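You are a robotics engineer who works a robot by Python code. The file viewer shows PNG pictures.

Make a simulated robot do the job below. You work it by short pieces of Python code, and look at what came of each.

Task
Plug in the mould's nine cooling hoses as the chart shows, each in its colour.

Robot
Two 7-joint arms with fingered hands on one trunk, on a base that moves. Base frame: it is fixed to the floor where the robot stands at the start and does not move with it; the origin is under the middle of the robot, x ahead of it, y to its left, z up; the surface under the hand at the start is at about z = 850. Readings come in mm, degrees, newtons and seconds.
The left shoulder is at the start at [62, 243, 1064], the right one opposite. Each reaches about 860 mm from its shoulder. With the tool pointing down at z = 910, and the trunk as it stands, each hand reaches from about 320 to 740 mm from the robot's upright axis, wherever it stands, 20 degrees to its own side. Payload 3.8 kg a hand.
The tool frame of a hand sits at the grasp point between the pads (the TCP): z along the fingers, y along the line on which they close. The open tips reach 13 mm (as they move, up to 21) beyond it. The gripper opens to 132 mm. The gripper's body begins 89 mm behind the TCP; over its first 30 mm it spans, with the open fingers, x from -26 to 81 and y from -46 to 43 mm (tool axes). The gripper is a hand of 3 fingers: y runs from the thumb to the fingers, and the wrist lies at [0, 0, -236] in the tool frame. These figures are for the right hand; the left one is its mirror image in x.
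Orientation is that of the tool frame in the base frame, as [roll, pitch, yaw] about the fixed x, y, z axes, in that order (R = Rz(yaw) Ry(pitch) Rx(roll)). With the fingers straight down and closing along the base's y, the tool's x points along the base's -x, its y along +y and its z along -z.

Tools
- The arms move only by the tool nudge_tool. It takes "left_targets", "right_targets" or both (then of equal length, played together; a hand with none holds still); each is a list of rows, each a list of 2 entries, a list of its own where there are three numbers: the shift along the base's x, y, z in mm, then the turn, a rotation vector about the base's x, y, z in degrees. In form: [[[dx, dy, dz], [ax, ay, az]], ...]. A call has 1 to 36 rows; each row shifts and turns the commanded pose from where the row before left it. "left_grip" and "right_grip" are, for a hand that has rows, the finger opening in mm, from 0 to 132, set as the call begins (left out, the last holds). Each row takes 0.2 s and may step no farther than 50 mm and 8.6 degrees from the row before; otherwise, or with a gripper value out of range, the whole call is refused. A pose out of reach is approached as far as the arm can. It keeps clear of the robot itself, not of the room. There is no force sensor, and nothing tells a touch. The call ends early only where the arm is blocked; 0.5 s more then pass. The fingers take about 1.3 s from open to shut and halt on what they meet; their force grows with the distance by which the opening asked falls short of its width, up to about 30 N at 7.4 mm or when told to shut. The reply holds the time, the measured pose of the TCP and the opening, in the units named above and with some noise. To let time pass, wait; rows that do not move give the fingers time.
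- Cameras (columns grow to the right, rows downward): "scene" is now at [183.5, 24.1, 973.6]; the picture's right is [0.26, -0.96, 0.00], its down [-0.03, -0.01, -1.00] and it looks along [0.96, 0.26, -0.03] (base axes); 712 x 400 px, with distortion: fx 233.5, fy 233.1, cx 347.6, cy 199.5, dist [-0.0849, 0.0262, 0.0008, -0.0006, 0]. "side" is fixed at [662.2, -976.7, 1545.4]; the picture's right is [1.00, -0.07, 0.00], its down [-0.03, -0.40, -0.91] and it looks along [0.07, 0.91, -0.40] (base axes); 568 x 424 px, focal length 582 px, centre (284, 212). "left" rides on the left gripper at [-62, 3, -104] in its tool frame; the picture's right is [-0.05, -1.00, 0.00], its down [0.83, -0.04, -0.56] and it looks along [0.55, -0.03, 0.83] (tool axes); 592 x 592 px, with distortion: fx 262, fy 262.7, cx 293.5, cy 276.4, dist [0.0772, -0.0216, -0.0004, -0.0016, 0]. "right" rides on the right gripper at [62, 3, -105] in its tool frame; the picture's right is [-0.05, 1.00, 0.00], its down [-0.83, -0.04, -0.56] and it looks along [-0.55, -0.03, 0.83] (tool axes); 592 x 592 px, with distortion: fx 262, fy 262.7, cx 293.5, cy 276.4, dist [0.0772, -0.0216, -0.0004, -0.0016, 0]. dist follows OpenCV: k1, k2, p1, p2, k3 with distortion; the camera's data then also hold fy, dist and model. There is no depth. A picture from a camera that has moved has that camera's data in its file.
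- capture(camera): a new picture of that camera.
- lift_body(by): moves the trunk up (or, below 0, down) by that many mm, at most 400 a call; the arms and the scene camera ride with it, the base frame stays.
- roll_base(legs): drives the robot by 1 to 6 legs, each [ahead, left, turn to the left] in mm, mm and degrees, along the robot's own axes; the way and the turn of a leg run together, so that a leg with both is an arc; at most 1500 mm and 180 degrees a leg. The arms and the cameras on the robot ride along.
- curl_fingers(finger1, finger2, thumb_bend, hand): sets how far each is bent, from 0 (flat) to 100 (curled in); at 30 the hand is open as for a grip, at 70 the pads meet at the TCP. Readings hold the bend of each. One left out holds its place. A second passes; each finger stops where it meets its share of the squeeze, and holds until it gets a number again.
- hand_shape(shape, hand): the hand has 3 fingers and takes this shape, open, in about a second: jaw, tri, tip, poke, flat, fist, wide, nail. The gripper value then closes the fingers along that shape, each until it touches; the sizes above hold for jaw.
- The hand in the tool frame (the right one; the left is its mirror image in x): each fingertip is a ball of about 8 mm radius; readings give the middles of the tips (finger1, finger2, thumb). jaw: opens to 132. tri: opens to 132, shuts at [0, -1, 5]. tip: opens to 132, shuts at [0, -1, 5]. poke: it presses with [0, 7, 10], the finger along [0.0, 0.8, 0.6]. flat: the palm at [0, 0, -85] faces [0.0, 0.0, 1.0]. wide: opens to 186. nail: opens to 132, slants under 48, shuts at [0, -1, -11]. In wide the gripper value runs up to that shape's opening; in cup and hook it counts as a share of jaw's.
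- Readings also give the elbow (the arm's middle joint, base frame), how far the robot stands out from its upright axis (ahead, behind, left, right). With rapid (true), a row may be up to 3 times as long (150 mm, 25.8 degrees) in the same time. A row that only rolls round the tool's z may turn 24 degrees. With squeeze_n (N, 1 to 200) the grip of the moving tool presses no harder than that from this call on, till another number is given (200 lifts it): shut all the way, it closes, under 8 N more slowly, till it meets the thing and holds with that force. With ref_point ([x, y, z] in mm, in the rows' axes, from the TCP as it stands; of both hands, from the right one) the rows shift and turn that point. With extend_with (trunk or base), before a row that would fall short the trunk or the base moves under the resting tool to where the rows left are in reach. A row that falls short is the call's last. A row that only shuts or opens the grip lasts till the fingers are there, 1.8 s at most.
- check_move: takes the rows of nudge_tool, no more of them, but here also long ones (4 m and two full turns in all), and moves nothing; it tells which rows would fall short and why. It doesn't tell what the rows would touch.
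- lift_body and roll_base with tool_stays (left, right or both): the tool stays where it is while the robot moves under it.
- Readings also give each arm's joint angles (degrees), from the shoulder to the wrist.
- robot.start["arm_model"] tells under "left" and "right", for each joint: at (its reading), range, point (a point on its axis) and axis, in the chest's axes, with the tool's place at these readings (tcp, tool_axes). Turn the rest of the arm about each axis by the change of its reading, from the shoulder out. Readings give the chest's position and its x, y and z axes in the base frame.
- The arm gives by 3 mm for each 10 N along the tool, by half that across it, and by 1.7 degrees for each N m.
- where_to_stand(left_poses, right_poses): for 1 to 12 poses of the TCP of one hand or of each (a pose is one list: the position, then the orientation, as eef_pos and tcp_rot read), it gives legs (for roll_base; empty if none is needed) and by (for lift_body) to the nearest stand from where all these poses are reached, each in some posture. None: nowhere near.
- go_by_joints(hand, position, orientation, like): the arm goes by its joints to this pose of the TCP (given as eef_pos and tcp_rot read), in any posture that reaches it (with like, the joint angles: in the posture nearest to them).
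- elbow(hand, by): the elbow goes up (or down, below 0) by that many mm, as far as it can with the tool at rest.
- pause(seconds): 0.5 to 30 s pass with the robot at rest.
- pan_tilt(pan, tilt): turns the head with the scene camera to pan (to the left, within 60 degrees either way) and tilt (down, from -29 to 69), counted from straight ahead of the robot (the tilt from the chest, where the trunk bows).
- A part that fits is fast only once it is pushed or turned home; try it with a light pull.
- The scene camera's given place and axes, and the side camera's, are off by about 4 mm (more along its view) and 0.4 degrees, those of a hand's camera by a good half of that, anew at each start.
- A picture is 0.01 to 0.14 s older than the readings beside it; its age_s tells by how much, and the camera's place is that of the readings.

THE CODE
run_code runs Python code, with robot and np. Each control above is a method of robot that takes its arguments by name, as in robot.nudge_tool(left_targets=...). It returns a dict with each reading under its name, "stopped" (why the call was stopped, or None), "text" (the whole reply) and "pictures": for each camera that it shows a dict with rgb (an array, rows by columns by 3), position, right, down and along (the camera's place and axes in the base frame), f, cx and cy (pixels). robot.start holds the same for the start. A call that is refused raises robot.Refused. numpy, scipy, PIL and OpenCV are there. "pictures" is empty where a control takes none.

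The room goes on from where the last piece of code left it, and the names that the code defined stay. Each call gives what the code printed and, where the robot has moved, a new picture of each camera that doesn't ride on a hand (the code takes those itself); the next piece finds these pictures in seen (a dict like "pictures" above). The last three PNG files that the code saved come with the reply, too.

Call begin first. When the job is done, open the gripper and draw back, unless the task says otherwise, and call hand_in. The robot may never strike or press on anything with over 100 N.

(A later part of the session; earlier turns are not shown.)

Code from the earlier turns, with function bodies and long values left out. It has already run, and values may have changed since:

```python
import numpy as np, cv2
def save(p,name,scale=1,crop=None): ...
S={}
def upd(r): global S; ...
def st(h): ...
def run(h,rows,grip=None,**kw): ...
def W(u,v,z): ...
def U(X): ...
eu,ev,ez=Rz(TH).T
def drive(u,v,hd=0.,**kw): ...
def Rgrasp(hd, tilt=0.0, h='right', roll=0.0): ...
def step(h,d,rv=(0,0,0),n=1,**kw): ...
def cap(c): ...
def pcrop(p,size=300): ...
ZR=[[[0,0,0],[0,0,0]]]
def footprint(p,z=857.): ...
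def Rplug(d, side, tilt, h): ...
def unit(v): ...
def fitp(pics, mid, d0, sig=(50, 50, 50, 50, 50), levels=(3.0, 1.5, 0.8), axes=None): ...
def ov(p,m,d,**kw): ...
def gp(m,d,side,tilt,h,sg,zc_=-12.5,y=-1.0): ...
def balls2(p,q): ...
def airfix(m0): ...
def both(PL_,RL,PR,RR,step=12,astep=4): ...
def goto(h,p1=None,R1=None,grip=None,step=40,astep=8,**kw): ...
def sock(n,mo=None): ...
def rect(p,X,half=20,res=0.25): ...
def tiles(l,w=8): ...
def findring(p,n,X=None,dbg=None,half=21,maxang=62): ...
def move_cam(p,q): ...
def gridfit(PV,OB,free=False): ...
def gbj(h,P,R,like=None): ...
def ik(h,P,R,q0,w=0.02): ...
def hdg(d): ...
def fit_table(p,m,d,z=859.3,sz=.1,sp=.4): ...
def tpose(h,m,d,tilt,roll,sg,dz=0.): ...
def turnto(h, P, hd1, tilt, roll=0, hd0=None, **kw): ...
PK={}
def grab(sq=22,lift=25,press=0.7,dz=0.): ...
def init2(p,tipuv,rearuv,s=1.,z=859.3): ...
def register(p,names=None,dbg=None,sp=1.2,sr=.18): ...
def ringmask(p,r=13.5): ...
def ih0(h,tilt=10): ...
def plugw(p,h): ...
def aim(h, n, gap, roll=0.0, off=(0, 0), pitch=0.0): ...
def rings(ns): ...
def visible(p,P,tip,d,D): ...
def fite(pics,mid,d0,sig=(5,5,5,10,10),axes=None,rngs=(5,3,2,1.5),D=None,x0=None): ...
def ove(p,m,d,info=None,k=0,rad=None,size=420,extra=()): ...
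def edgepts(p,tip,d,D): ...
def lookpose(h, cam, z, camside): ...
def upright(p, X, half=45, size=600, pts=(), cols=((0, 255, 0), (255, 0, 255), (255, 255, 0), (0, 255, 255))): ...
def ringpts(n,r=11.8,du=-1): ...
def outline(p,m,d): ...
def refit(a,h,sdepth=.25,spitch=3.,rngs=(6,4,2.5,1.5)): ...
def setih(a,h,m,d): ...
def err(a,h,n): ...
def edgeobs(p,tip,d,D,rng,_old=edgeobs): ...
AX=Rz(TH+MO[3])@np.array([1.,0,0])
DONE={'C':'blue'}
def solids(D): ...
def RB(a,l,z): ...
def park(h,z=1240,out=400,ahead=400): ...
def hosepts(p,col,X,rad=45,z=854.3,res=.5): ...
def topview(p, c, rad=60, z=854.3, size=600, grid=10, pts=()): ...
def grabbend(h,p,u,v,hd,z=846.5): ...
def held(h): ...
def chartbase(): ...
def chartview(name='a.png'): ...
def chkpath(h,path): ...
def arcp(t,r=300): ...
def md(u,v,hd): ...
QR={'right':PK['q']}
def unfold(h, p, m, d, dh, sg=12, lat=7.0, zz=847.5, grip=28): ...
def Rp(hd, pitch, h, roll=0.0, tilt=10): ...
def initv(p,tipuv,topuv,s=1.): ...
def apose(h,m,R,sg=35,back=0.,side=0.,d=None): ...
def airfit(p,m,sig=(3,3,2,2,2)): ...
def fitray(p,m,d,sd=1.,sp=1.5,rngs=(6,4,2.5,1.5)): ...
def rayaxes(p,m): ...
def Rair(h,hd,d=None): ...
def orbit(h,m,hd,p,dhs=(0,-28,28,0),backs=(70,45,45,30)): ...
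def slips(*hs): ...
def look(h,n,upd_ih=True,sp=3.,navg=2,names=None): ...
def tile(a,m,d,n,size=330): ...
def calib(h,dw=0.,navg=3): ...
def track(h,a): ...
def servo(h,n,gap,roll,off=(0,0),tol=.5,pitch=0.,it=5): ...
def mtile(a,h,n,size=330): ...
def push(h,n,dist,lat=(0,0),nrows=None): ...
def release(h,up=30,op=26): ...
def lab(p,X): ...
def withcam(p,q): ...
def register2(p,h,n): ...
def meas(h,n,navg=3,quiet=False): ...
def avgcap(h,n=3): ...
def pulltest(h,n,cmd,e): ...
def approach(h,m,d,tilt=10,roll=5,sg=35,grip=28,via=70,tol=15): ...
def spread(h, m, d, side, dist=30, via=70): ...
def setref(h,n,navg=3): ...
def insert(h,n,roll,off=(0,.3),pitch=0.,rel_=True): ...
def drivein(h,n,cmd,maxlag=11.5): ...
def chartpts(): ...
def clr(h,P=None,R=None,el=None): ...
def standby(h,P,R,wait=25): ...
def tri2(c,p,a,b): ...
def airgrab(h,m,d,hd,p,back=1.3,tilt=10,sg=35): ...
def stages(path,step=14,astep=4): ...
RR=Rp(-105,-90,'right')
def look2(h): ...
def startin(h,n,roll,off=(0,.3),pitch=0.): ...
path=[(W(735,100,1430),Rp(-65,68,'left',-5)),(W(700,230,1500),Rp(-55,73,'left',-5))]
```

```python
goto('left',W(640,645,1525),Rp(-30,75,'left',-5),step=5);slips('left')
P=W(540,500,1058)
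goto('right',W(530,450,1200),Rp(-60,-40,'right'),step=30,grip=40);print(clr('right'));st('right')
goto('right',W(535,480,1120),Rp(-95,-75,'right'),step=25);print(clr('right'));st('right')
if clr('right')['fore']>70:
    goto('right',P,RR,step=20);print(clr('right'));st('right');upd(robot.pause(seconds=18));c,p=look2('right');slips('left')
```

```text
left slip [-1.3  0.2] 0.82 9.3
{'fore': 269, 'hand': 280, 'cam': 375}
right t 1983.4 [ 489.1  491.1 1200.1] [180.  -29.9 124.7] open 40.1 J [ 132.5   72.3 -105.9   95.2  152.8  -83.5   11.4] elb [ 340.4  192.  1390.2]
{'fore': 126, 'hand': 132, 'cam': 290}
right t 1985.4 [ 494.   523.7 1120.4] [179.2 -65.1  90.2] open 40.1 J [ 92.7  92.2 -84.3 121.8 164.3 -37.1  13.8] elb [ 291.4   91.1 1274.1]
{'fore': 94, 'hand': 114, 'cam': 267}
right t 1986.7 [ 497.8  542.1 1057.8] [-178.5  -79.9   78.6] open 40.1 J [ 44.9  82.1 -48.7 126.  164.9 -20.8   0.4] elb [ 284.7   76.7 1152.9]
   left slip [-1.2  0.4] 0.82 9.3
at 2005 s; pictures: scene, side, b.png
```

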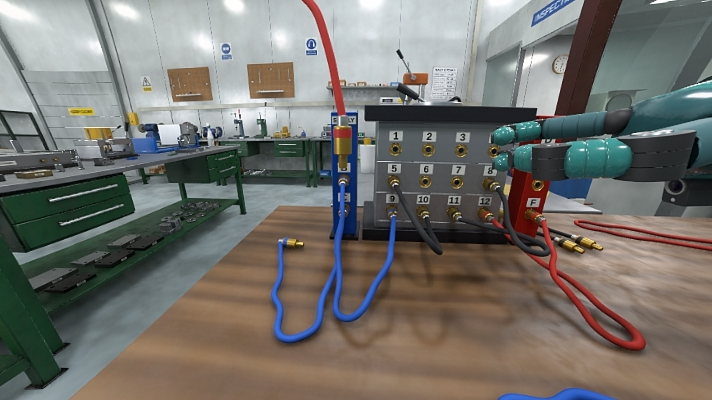

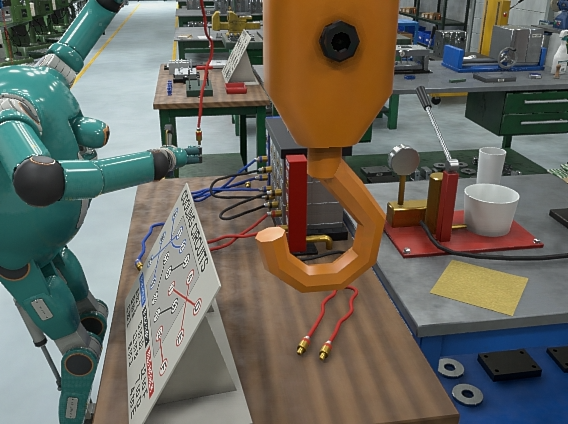

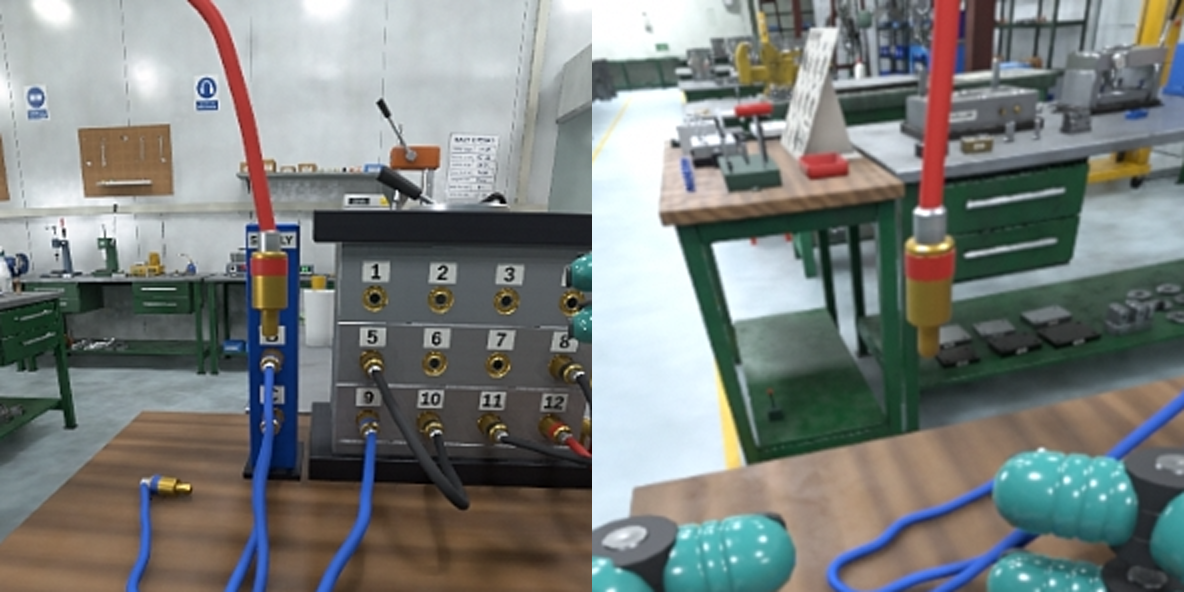

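```python
m=tri2(c,p,(270,285),(930,287))
m,d,p,t=orbit('right',m,-105,p,dhs=(0,-30,18,0));print(clr('right'));st('right');slips('left')
save(tiles(t,4),'a.png')
```

```text
tri [ 592.9  626.3 1062.2] [1.0, 1.0]
0 70 [ 592.3  626.5 1062.1] [-1.  -2.1] 0.36 0.44 74 True
-30 45 [ 593.6  626.9 1062.5] [-0.2 -0.5] 0.44 0.31 81 True
18 45 [ 591.9  625.7 1063. ] [ 0.  -0.8] 0.53 0.33 71 True
0 30 [ 592.6  625.3 1063.1] [-0. -1.] 0.49 0.33 79 True
rays [ 592.2  625.2 1063.3]
all [ 592.2  625.1 1063.5] [-0.1 -0.7] 0.56 306
{'fore': 87, 'hand': 213, 'cam': 373}
right t 2014.9 [ 536.2  652.7 1065.4] [-179.9  -79.9   79.4] open 40.1 J [ 65.3  64.3 -63.9 118.9 129.7  -8.9  37.7] elb [ 378.4  152.5 1137.5]
   left slip [-0.9  0.3] 0.82 9.4
at 2015 s; pictures: scene, side, a.png
```

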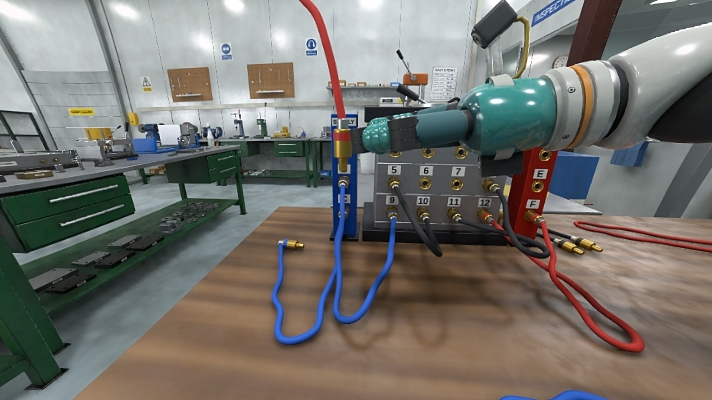

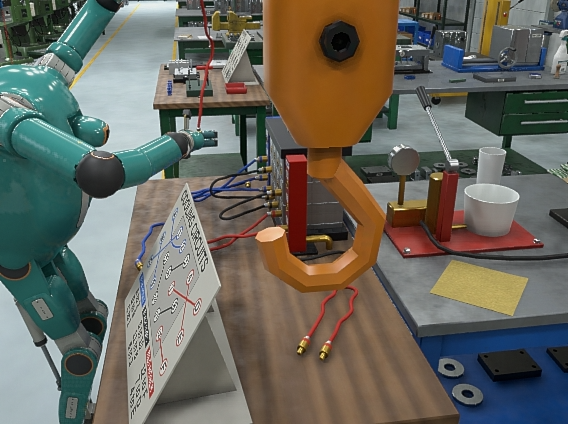

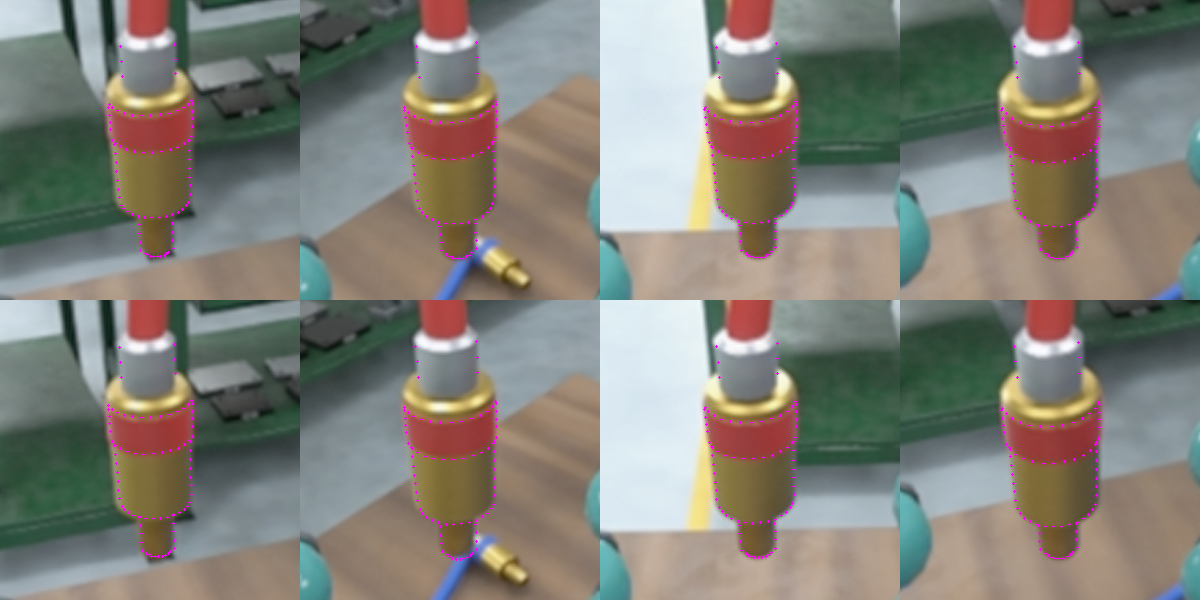

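```python
t=airgrab('right',m,d,-105,p,back=0.6,tilt=12,sg=34.3);slips('left');print(clr('right'))
if len(t)==4 and 8.3<=S['right_opening']<=10.8:
    ok=stages([(W(625,720,1480),Rp(10,65,'left',-5),W(590,570,1110),Rp(-95,-65,'right')),
     (W(610,780,1370),Rp(40,45,'left',-5),W(595,490,1150),Rp(-85,-35,'right'))]);print(ok,clr('right'))
    t+=[pcrop(cap('left'),300),pcrop(cap('right'),300)]
save(tiles(t,3),'a.png')
```

```text
pose err [ 0.9  1.  -1.1]
pose err [ 0.7 -1.2  1.8]
pose err [-1.3 -0.6 -1.5]
pose err [ 0.4  1.  -0.3]
seen [-3.6 -0.9 -9.3] [-0.98  0.    0.18] 78
11.7 [[12.0, 12.9, -11.8], [-12.1, 12.6, -10.5], [0.2, -15.9, -12.1]]
9.9 [[11.5, 12.5, -11.4], [-12.0, 12.3, -11.4], [-0.4, -15.0, -11.3]]
creep [-0.   -0.03] 0.9995687829676667 9.9
   left slip [-1.   0.4] 0.82 9.4
{'fore': 93, 'hand': 241, 'cam': 405}
   left slip [-0.2 -0.3] 0.89 9.4   right slip [1.2 0.3] 0.9 9.8
   left slip [ 0.1 -0.6] 0.84 9.4   right slip [1.1 0.4] 0.87 10.0
True {'fore': 205, 'hand': 300, 'cam': 398}
at 2033 s; pictures: scene, side, a.png
```

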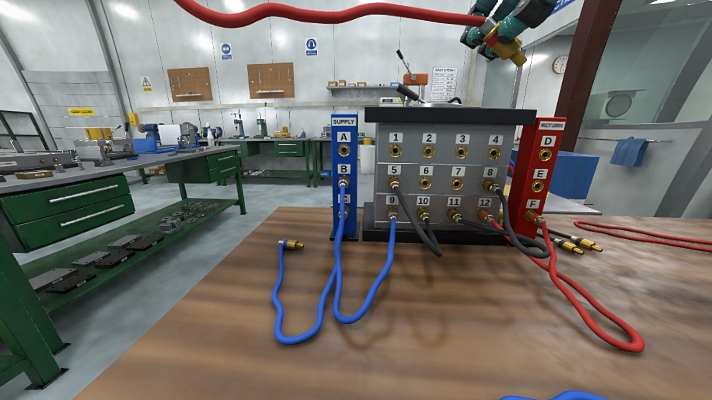

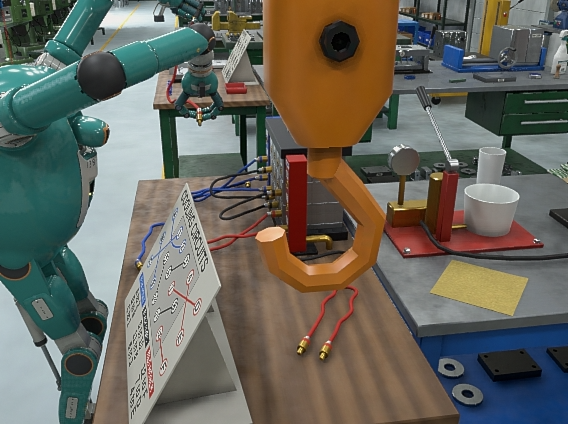

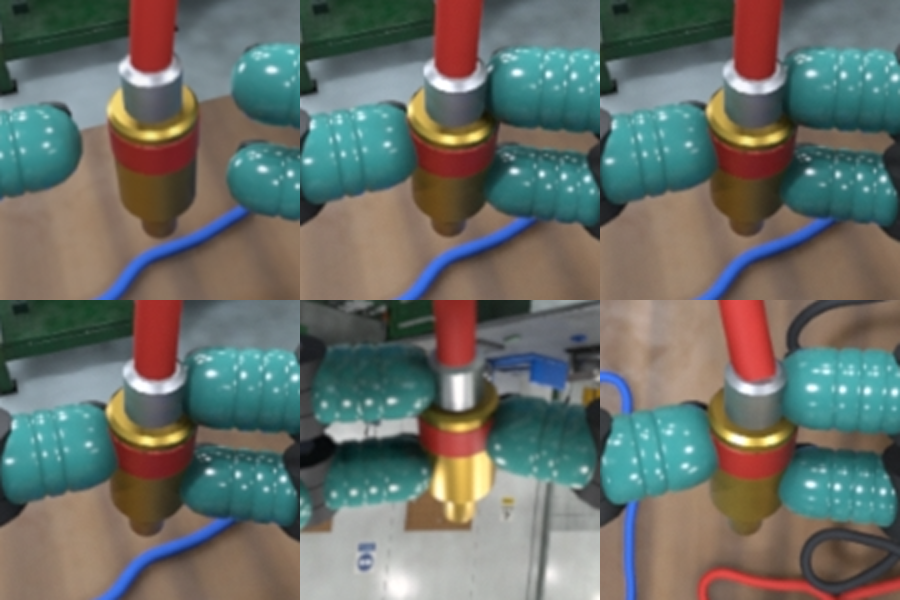

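```python
ok=stages([(W(605,790,1210),Rp(55,10,'left',-5),W(600,430,1180),Rp(-62,0,'right',5)),
 (W(650,610,1150),Rp(22,5,'left',-5),W(650,370,1180),Rp(-28,5,'right',5))]);print(ok,clr('right'))
if ok:
    drive(150,450,0,tool_stays='both');slips();print(clr('right'))
    ok=stages([(W(670,440,1120),Rp(10,3,'left',-5),W(680,215,1170),Rp(-25,5,'right',5))]);print(clr('right'))
    drive(150,320,0,tool_stays='both');slips();print(clr('right'))
    upd(robot.pan_tilt(pan=0,tilt=15));t=[calib('left',0.8)]
    P,R=aim('left','4',35,roll=-5,pitch=3.5);print(U(P));goto('left',P,R,step=15,astep=4);t.append(calib('left',0.));a,e,an=meas('left','4');st('left')
    save(np.hstack([cv2.resize(t[1],(592,592)),a['rgb']]),'a.png')
```

```text
left slip [ 0.6 -0.2] 0.91 9.4   right slip [0.5 0.7] 0.95 10.0
   left slip [ 0.  -0.5] 0.91 9.4   right slip [0.9 0.9] 0.76 9.9
True {'fore': 241, 'hand': 231, 'cam': 307}
base (array([154.98, 455.93]), 0.20000000000000018) [536.0, 280.0, 470.0, 396.0]
   left slip [ 0.  -0.4] 0.92 9.4   right slip [1.2 0.7] 0.77 9.3
{'fore': 224, 'hand': 229, 'cam': 304}
   left slip [-0.3 -0.2] 0.9 9.4   right slip [1.1 1.1] 0.73 9.3
{'fore': 205, 'hand': 118, 'cam': 172}
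base (array([146.16, 316.89]), -0.20000000000000018) [569.0, 280.0, 445.0, 401.0]
   left slip [-0.4 -0.1] 0.91 9.4   right slip [1.2 1.3] 0.74 9.3
{'fore': 205, 'hand': 119, 'cam': 173}
calib left mid [ 5.5 -2.  -6.8] pitch 10.4 yaw -5.0 0.27 0.45 {'t': 9, 'n': 6, 'sh': 8, 'b': 0, 'r0': 7, 'r1': 8}
[ 725.53  367.01 1025.87]
calib left mid [ 5.3 -1.8 -6.6] pitch 11.7 yaw -5.7 0.25 0.42 {'t': 9, 'n': 5, 'sh': 12, 'b': 4, 'r0': 9, 'r1': 9}
  4: e=[-34.1   0.    0.9] ang=[0.6 2.2] obs=3,4,6 sh=[ 0.9 -1.5  0.3] slip=0.0 cc=0.99 op=9.3
left t 2056.5 [ 693.2  425.5 1027.3] [176.  -14.2   0.6] open 9.3 J [105.4  39.8 -86.2  75.2  96.7 -73.  -37.3] elb [ 424.9  656.1 1275.6]
at 2056 s; pictures: scene, side, a.png
```

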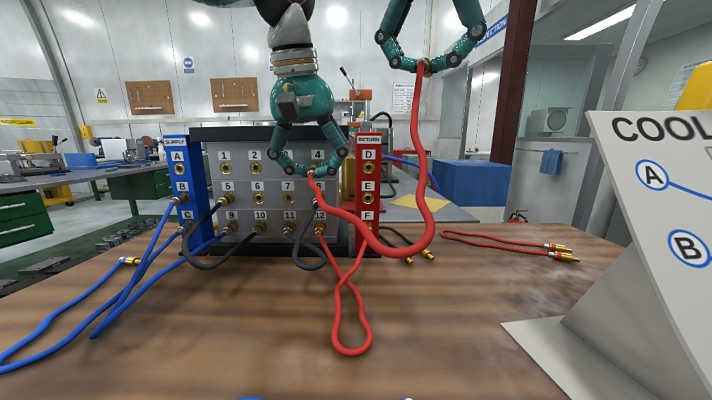

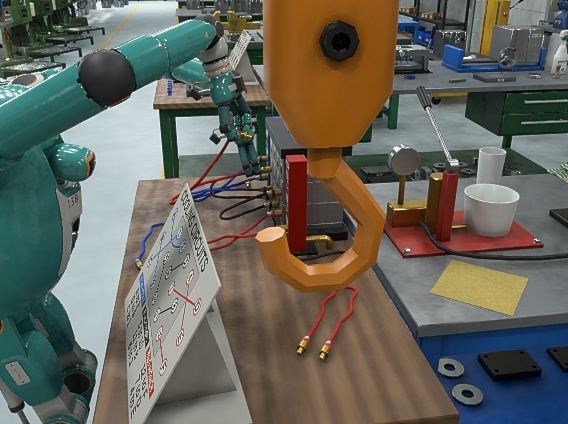

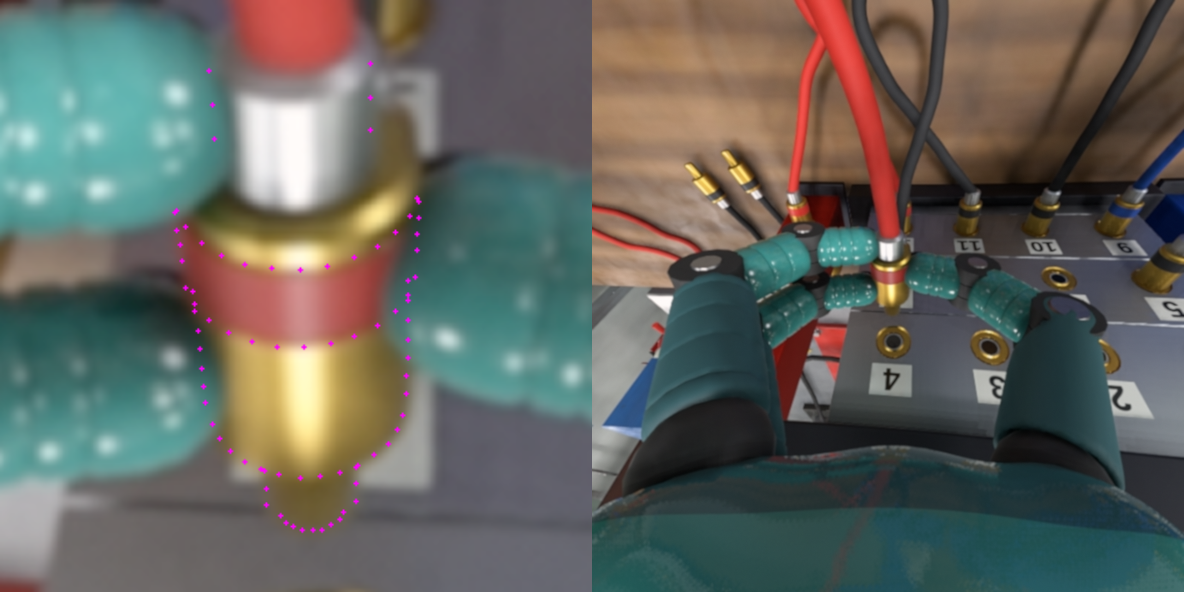

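```python
res,cmd,e,t=insert('left','4',-5,pitch=4.5);print(res);slips('right')
save(tiles(t,5),'a.png')
```

```text
4: e=[-34.1   0.    0.9] ang=[0.6 2.2] obs=3,4,6 sh=[ 0.9 -1.5  0.3] slip=0.0 cc=0.99 op=9.3
  4: e=[-12.5   0.7   0.7] ang=[0.1 4.2] obs=2,4,6,7 sh=[ 0.9 -1.1 -0. ] slip=-0.2 cc=0.50 op=9.3
ref ['2', '4', '6', '7'] [ 1.02 -1.04 -0.01  0.01  0.25  0.01] 0.28
  4: e=[-12.4   0.6   0.8] ang=[0.1 4.2] obs=2,4,6,7,L sh=[ 0. -0.  0.] slip=-0.3 cc=0.50 op=9.3
  4: e=[-2.8 -0.9 -0.5] ang=[-0.2  4.7] obs=2,6,7,L sh=[0.3 0.5 0.2] slip=-1.0 cc=0.48 op=9.3
  4: e=[-2.5  0.4  0.1] ang=[-0.1  4.2] obs=2,6,7,L sh=[0.8 0.2 0.8] slip=-0.8 cc=0.48 op=9.3
  4: e=[ 4.   0.2 -0. ] ang=[-0.1  4.1] obs=E,2,6,7,L sh=[-0.8  1.2  0.5] slip=-0.7 cc=0.49 op=9.3
  4: e=[ 7.1  0.1 -0.4] ang=[-0.2  4. ] obs=E,2,6,7,L sh=[-0.8  1.2  0.5] slip=-0.7 cc=0.52 op=9.3
     cmd 8.5 lag 1.4
  4: e=[10.3  0.1 -0.2] ang=[-0.2  4.1] obs=E,2,6,7,L sh=[-1.1  0.8 -0.2] slip=-0.8 cc=0.53 op=9.3
     cmd 12.0 lag 1.7
  4: e=[11.4 -0.3 -0.2] ang=[-0.1  4. ] obs=E,2,6,7,L sh=[ 0.   1.4 -0.3] slip=-1.1 cc=0.53 op=9.4
     cmd 15.5 lag 4.1
  4: e=[12.7 -0.4 -0.2] ang=[-0.2  3.9] obs=E,2,6,7,L sh=[0.5 0.  0.5] slip=-1.3 cc=0.57 op=9.7
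     cmd 19.0 lag 6.3
  4: e=[13.7 -0.7 -0. ] ang=[-0.2  3.9] obs=E,2,6,7 sh=[ 0.5 -0.   0.2] slip=-1.4 cc=0.58 op=9.7
     cmd 21.5 lag 7.7
  4: e=[17.7 -0.5  0.2] ang=[-0.2  3.9] obs=E,6,7 sh=[-0.8  0.8  1.5] slip=-1.0 cc=0.54 op=9.7
     cmd 24.0 lag 6.3
  4: e=[18.  -0.5  0.2] ang=[-0.2  3.8] obs=E,6,7 sh=[-0.4  1.8  0.1] slip=-1.3 cc=0.54 op=9.7
     cmd 26.5 lag 8.4
seat
  4: e=[16.7  0.4  1.2] ang=[0.1 4.4] obs=E,2,6,7 sh=[-0.7  0.1 -0.6] slip=0.2 cc=0.57 op=8.8
pull test 18.0 -> 16.7 HOLDS
seat
   right slip [1.3 1.2] 0.75 9.3
at 2081 s; pictures: scene, side, a.png
```

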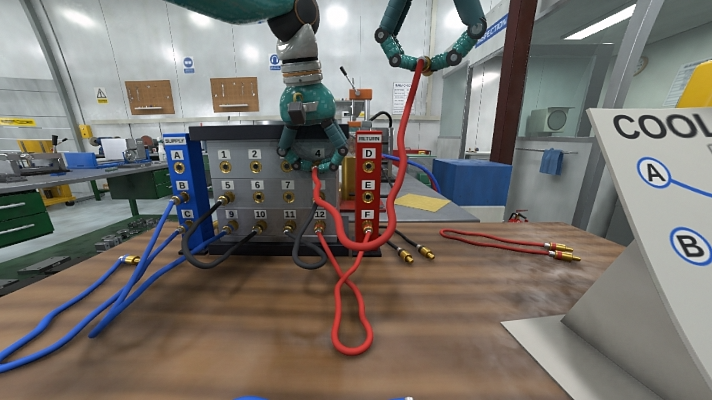

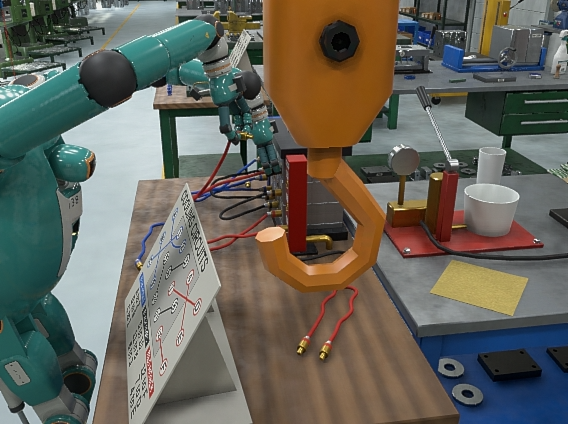

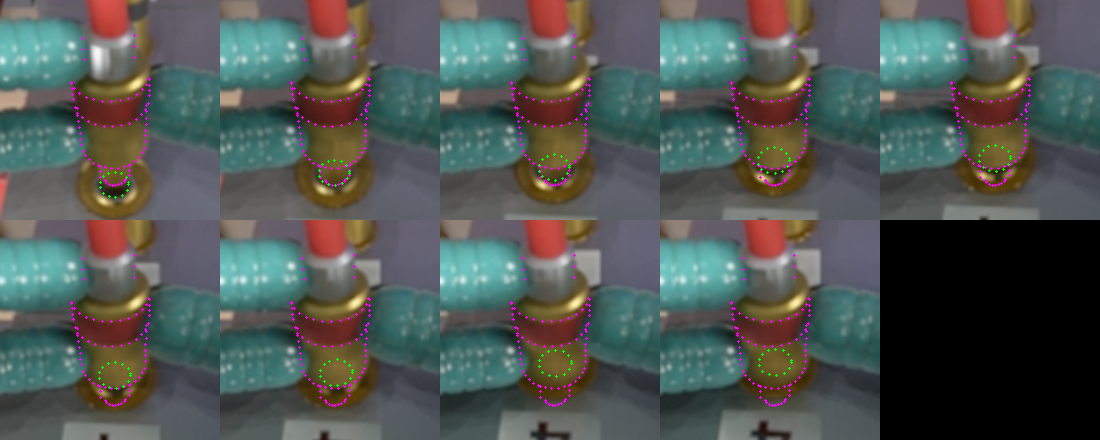

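```python
def release(h,up=26,op=26,back=14):
    run(h,ZR,grip=op);step(h,-back*AX+up*ez,n=4);step(h,-30*AX+28*ez,n=3)
DONE['4']='red';release('left')
goto('left',W(580,640,1230),Rp(0,0,'left',-5),step=35,grip=30)
goto('right',W(670,260,1100),Rp(-8,2,'right',5),step=15,astep=4);slips('right');print(clr('right'))
drive(150,490,0,tool_stays='right');print(clr('right'));st('right')
t=[calib('right',1.2)]
P,R=aim('right','E',35,roll=3,pitch=0);print(U(P),clr('right',P,R,np.array(S['right_elbow'])-[0,0,70]))
goto('right',P+[0,0,50],R,step=15,astep=4);print(clr('right'));st('right')
save(np.hstack([cv2.resize(t[0],(592,592)),cap('right')['rgb']]),'a.png')
```

```text
right slip [1.5 1. ] 0.91 9.3
{'fore': 153, 'hand': 126, 'cam': 147}
base (array([148.54, 488.67]), 0.0) [545.0, 280.0, 566.0, 516.0]
{'fore': 154, 'hand': 127, 'cam': 148}
right t 2093.1 [ 646.8  316.6 1099.4] [175.   11.9 175.9] open 8.7 J [106.   69.6 -81.1  95.2 101.5 -82.2 -33. ] elb [ 396.7   77.5 1304.8]
calib right mid [-5.  -1.3 -8. ] pitch 19.8 yaw -4.9 0.21 0.47 {'t': 7, 'n': 1, 'sh': 8, 'b': 2, 'r0': 9, 'r1': 9}
[727.58 275.51 966.27] {'fore': 53, 'hand': 132, 'cam': 157}
{'fore': 88, 'hand': 144, 'cam': 145}
right t 2095.9 [ 702.9  334.  1015.7] [ 178.7   20.  -170.7] open 8.7 J [ 97.3  63.3 -83.1  91.9  88.2 -69.3 -43.2] elb [ 425.2   94.1 1263.2]
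at 2096 s; pictures: scene, side, a.png
```

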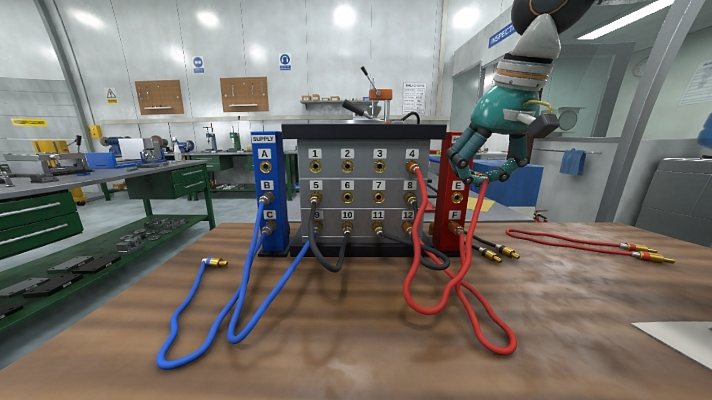

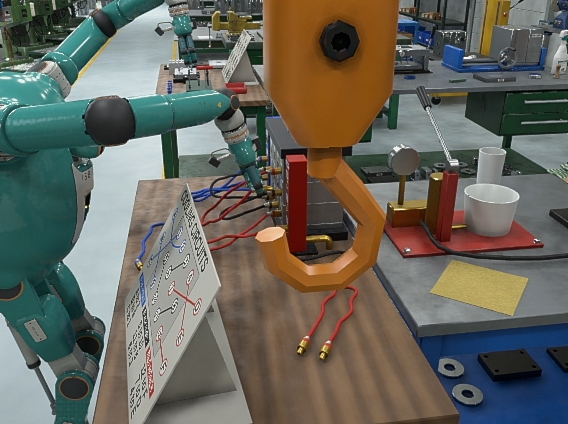

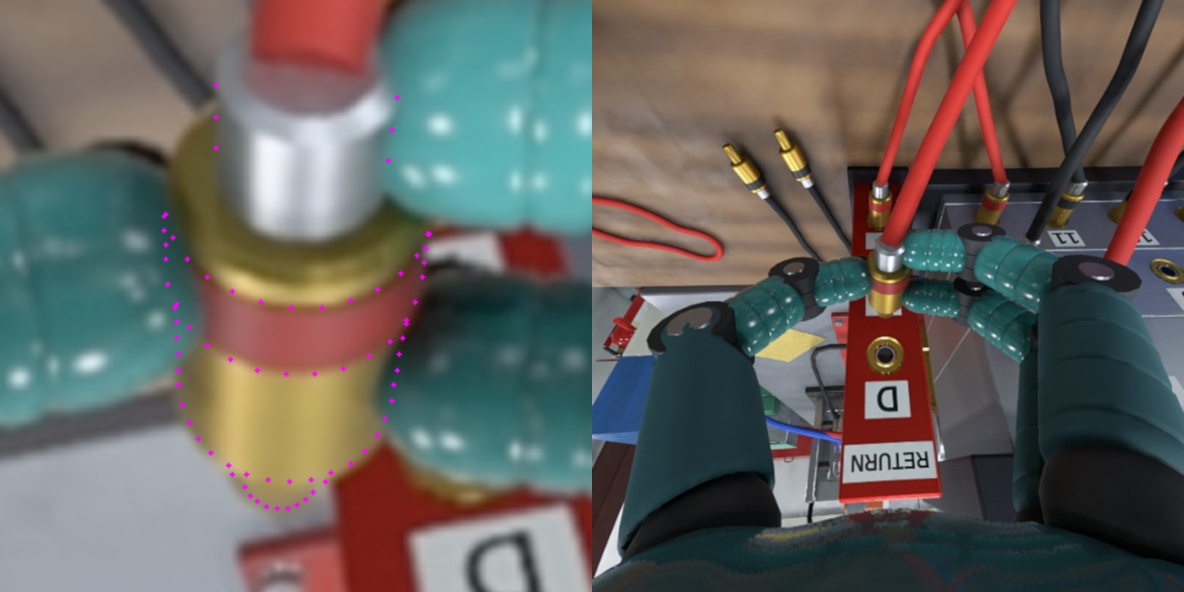

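```python
goto('right',P,R,step=15);print(clr('right'));tt=calib('right',0.4)
res,cmd,e,t=insert('right','E',3,pitch=-1.);print(res,clr('right'))
save(tiles(t,5),'a.png')
```

```text
{'fore': 57, 'hand': 133, 'cam': 158}
calib right mid [-5.5 -1.4 -7.9] pitch 18.2 yaw -4.4 0.28 0.54 {'t': 6, 'n': 2, 'sh': 9, 'b': 2, 'r0': 4, 'r1': 9}
  E: e=[-34.5   0.1   1.7] ang=[0.2 1.6] obs=D,E sh=[-0.4 -0.4 -0. ] slip=-0.0 cc=1.00 op=8.7
  E: e=[-13.2   0.5  -0.3] ang=[ 0.4 -1.3] obs=D,E,7 sh=[-1.5  0.2 -0.8] slip=-0.3 cc=0.94 op=8.7
ref ['D', 'E', '7'] [-1.43  0.3  -1.01  0.15  0.04 -0.01] 0.16
  E: e=[-13.1   0.5  -0.5] ang=[ 0.4 -1.2] obs=D,E,7,L sh=[-0. -0. -0.] slip=-0.3 cc=0.94 op=8.7
  E: e=[-3.6 -0.7  0.6] ang=[-0.2 -0.7] obs=D,L sh=[ 1.1 -0.1  0.4] slip=-0.3 cc=0.92 op=8.7
  E: e=[4.3 0.2 0.2] ang=[-0.3 -0.8] obs=D,L sh=[ 1.5 -1.9  1.8] slip=-0.7 cc=0.96 op=8.7
  E: e=[6.6 0.1 0.2] ang=[-0.2 -0.8] obs=D,L sh=[ 0.6 -1.1  1.4] slip=-0.8 cc=0.96 op=8.7
     cmd 7.4 lag 0.8
  E: e=[ 6.6 -0.1  0.5] ang=[-0.  -0.8] obs=D sh=[ 0.1 -0.5  1.1] slip=-0.7 cc=0.90 op=8.7
     cmd 10.9 lag 4.3
  E: e=[ 9.8 -0.   0.3] ang=[-0.1 -0.8] obs=D sh=[ 0.1 -1.3  1.3] slip=-0.9 cc=0.91 op=8.7
     cmd 14.4 lag 4.6
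  E: e=[12.5  0.1 -0.1] ang=[-0.2 -0.9] obs=D,L sh=[ 0.7 -0.4  0.1] slip=-1.3 cc=0.91 op=8.7
     cmd 17.9 lag 5.4
  E: e=[15.7 -0.   0.1] ang=[-0.1 -0.9] obs=D,L sh=[0.8 0.4 1.2] slip=-1.5 cc=0.89 op=8.7
     cmd 20.4 lag 4.7
  E: e=[16.8 -0.  -0.2] ang=[-0.2 -0.9] obs=D,L sh=[ 1.6 -0.5  0.4] slip=-1.8 cc=0.85 op=8.8
     cmd 22.9 lag 6.0
  E: e=[15.3 -0.  -0.7] ang=[ 0.1 -1.2] obs=D sh=[ 0.1 -0.8  1.3] slip=-2.2 cc=0.88 op=9.5
     cmd 25.4 lag 10.1
seat
  E: e=[16.  -0.2  0.4] ang=[-0.1 -0.7] obs=D,L sh=[1.9 0.1 0.7] slip=-1.4 cc=0.82 op=8.3
pull test 15.3 -> 16.0 HOLDS
seat {'fore': 57, 'hand': 171, 'cam': 184}
at 2122 s; pictures: scene, side, a.png
```

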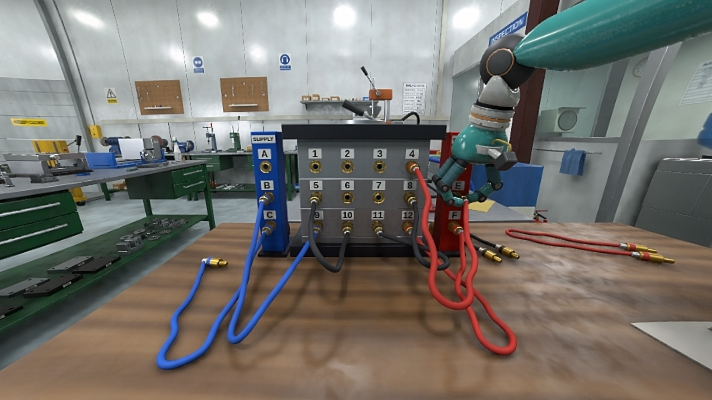

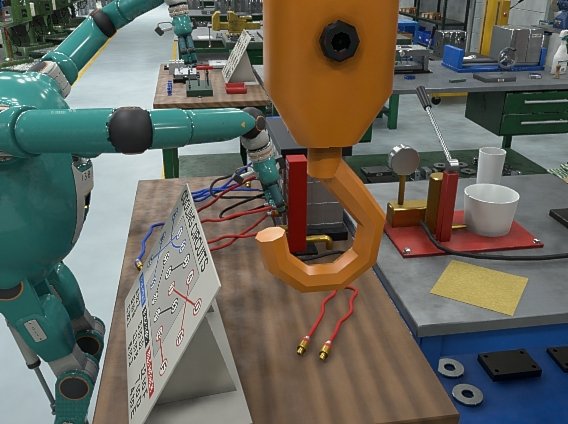

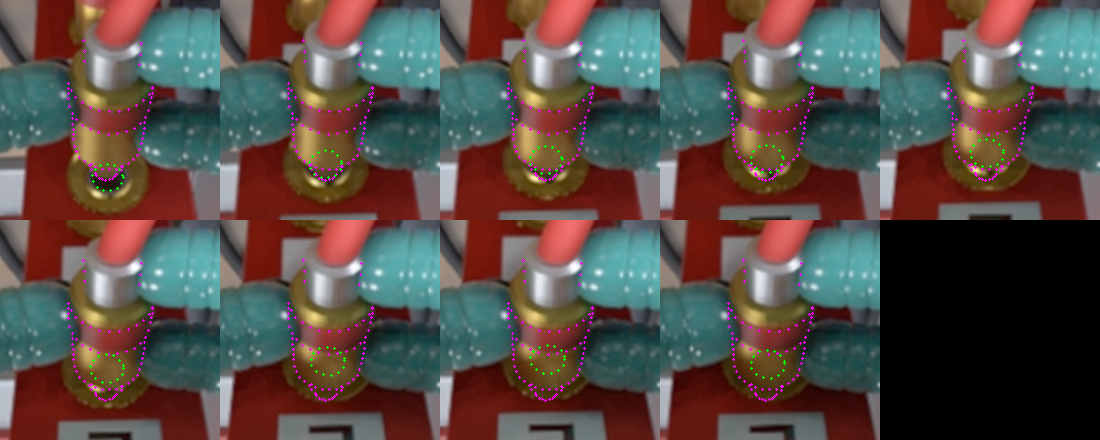

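```python
DONE['E']='red';release('right');step('right',[0,0,120],n=4);print(clr('right'))
both(RB(380,330,1300),Rgrasp(0,30,'left'),RB(380,-330,1330),Rgrasp(0,30,'right'),step=35,astep=7);print(clr('right'))
c=cap('scene');im=cv2.resize(c['rgb'][110:370,160:540],(1140,780),interpolation=cv2.INTER_CUBIC);save(im,'a.png')
drive(140,120,0);drive(152,115,-58);upd(robot.pan_tilt(pan=55,tilt=20));print(clr('right'),clr('left'))
goto('left',W(760,-60,1200),Rgrasp(-95,10,'left'),step=30,grip=30);print(clr('left'));st('left')
goto('left',W(775,-120,1040),Rgrasp(-116,3,'left'),step=25);print(clr('left'));st('left')
p=cap('left');save(topview(p,(790,-110),130,854,600,20),'b.png')
```

```text
{'fore': 168, 'hand': 183, 'cam': 179}
{'fore': 332, 'hand': 185, 'cam': 284}
base (array([145.76, 114.34]), -0.20000000000000018) [397.0, 280.0, 591.0, 579.0]
base (array([147.79, 114.58]), -56.900000000000006) [398.0, 280.0, 591.0, 579.0]
{'fore': 661, 'hand': 523, 'cam': 611} {'fore': 256, 'hand': 157, 'cam': 218}
{'fore': 206, 'hand': 161, 'cam': 243}
left t 2140.4 [ 762.8    0.9 1198.6] [179.7 -10.  -90.3] open 29.2 J [ 107.4   85.3  -74.6   75.8  109.3 -101.7 -110. ] elb [ 641.5  288.5 1318.8]
{'fore': 146, 'hand': 145, 'cam': 211}
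left t 2142.9 [ 784.2  -55.1 1039. ] [-179.8   -2.8 -111.1] open 29.2 J [  94.4   72.7  -81.1   69.9  104.3  -88.8 -131.6] elb [ 657.4  225.2 1265. ]
at 2143 s; pictures: scene, side, a.png, b.png
```

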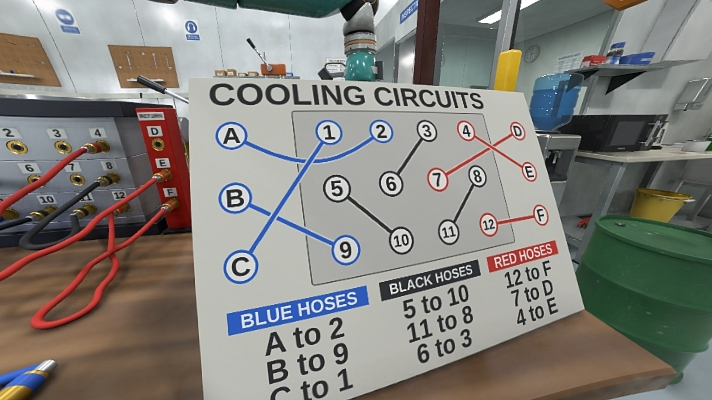

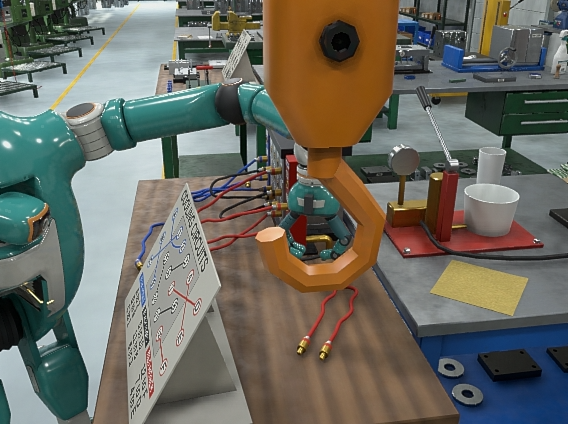

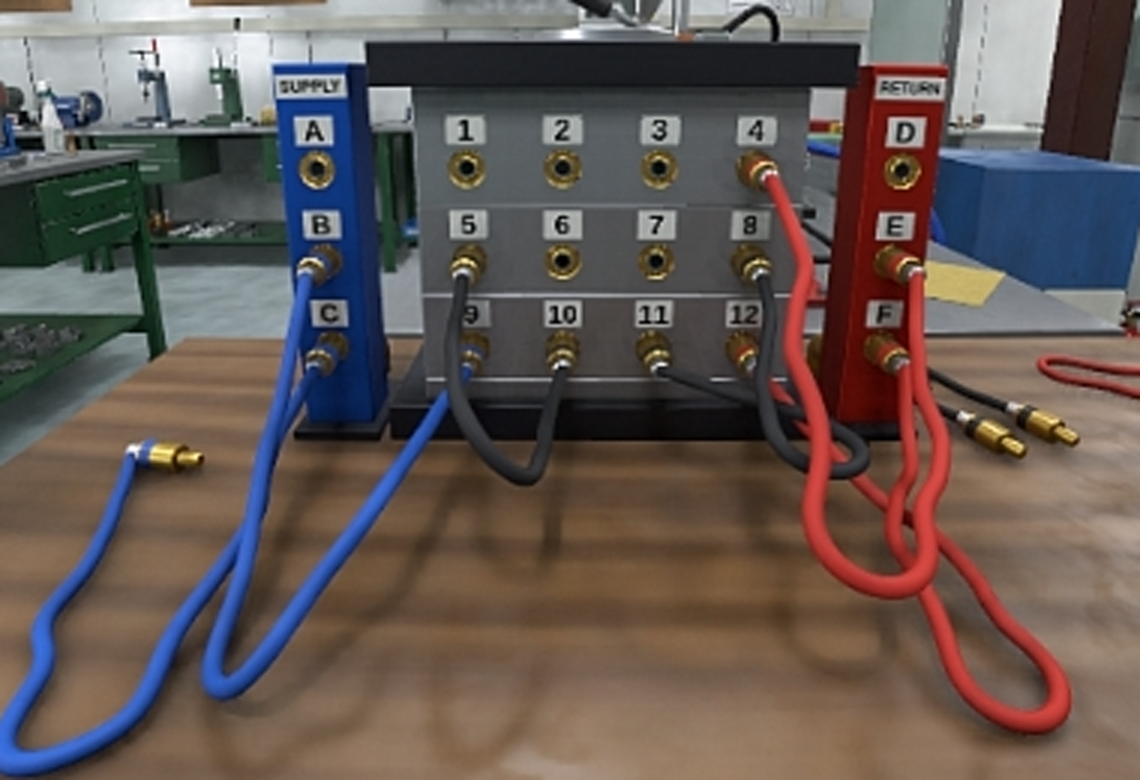

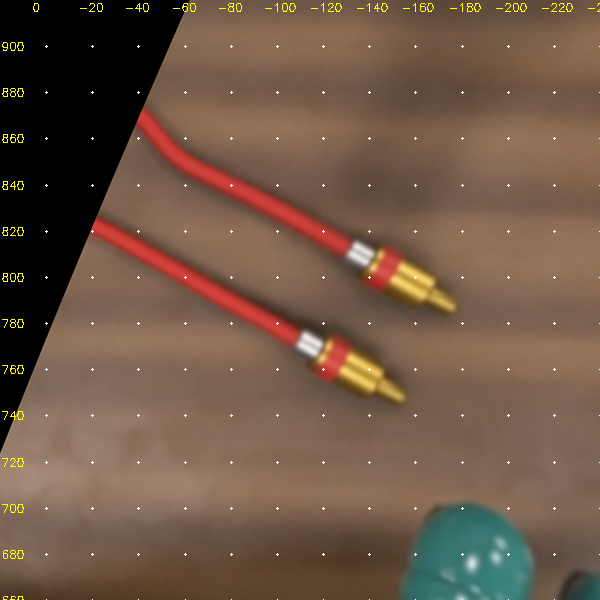

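```python
t,m_,d_=spread('left',*md(762,-129,-117),-1,28);print(clr('left'));st('left')
run('left',ZR,grip=40)
if m_ is not None:
    t+=approach('left',*md(800,-151,-117),15,5,35);print(clr('left'));st('left')
save(tiles(t,3),'a.png')
```

```text
hi [ 763.4 -127.   859.2] -119.5 0.23
{'fore': 112, 'hand': 106, 'cam': 187}
left t 2151.3 [745.5 -48.1 922.6] [-180.     0.2 -115. ] open 123.8 J [  85.8   72.3  -86.    82.4   99.3  -75.8 -125.6] elb [ 661.9  230.1 1225.5]
hi [ 800.2 -147.5  859.2] -119.8 0.28
lo [ 802.  -148.4  859.2] -119.8 0.32
{'fore': 74, 'hand': 145, 'cam': 259}
left t 2156.0 [812.6 -80.6 874.7] [ 175.3  -15.  -114.1] open 26.9 J [  75.5   60.1  -76.1   46.3  112.8  -74.8 -155.3] elb [ 656.8  186.9 1161.8]
at 2156 s; pictures: scene, side, a.png
```

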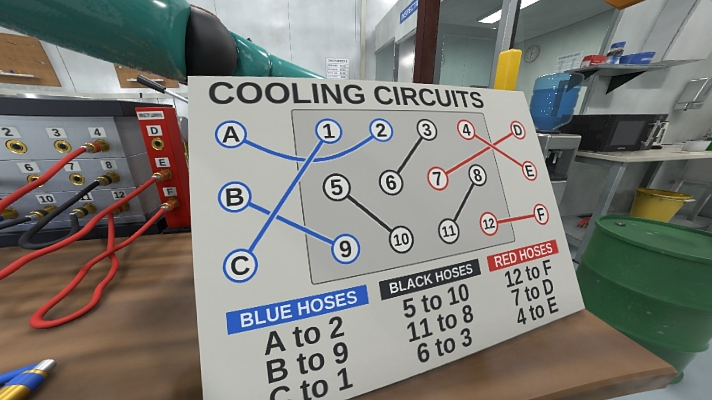

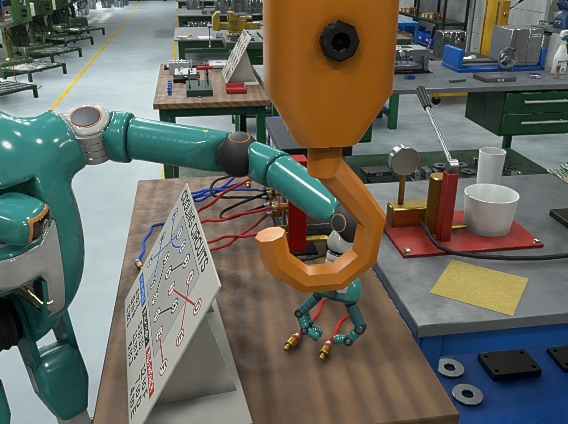

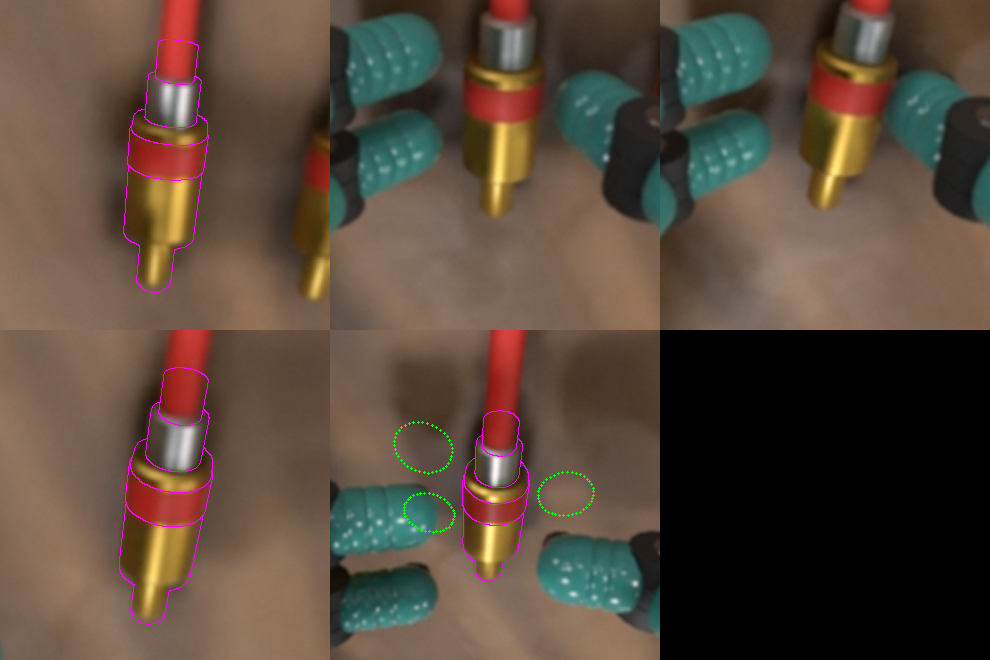

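```python
t=grab(sq=23,lift=25);QR['left']=PK['q'];ih0('left',15);upd(robot.pause(seconds=1));slips('left');t.append(calib('left',1.5));save(tiles(t,4),'a.png')
if 9<S['left_opening']<11.6:
    path=[(W(810,-105,990),Rp(-112,8,'left',-5)),(W(790,-50,1170),Rp(-92,28,'left',-5)),(W(775,-50,1310),Rp(-72,55,'left',-5))]
    print(chkpath('left',path)[:30])
    for P,R in path:
        goto('left',P,R,step=12,astep=3);slips('left');print(clr('left'),S['left_joint angles'])
        if S['left_opening']<7.5: break
```

```text
at [ 800.78 -149.12  859.1 ] -119.7 0.29 z 852.1 852.8
z 850.4 11.8 [[-12.5, 12.8, -11.6], [11.6, 13.1, -10.5], [0.7, -15.9, -13.1]]
10.1 [[-11.1, 11.2, -10.7], [11.6, 13.1, -10.5], [-0.4, -14.7, -11.8]]
   left slip [-0. -0.] 1.0 10.1
calib left mid [ 5.2 -0.9 -7.6] pitch 13.8 yaw -4.4 0.19 0.41 {'t': 9, 'n': 4, 'sh': 10, 'b': 2, 'r0': 8, 'r1': 9}
every row is in reach
left fin
   left slip [-0.3 -0.3] 0.9 10.1
{'fore': 137, 'hand': 187, 'cam': 261} [81.9, 75.8, -74.6, 60.9, 116.3, -80.6, -143.9]
   left slip [-0.5 -0.6] 0.9 9.8
{'fore': 230, 'hand': 180, 'cam': 235} [84.1, 102.9, -64.4, 84.4, 129.6, -71.6, -123.3]
   left slip [-0.5 -0.1] 0.88 9.8
{'fore': 261, 'hand': 229, 'cam': 228} [91.4, 118.4, -63.7, 104.1, 125.3, -42.8, -98.4]
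at 2174 s; pictures: scene, side, a.png
```

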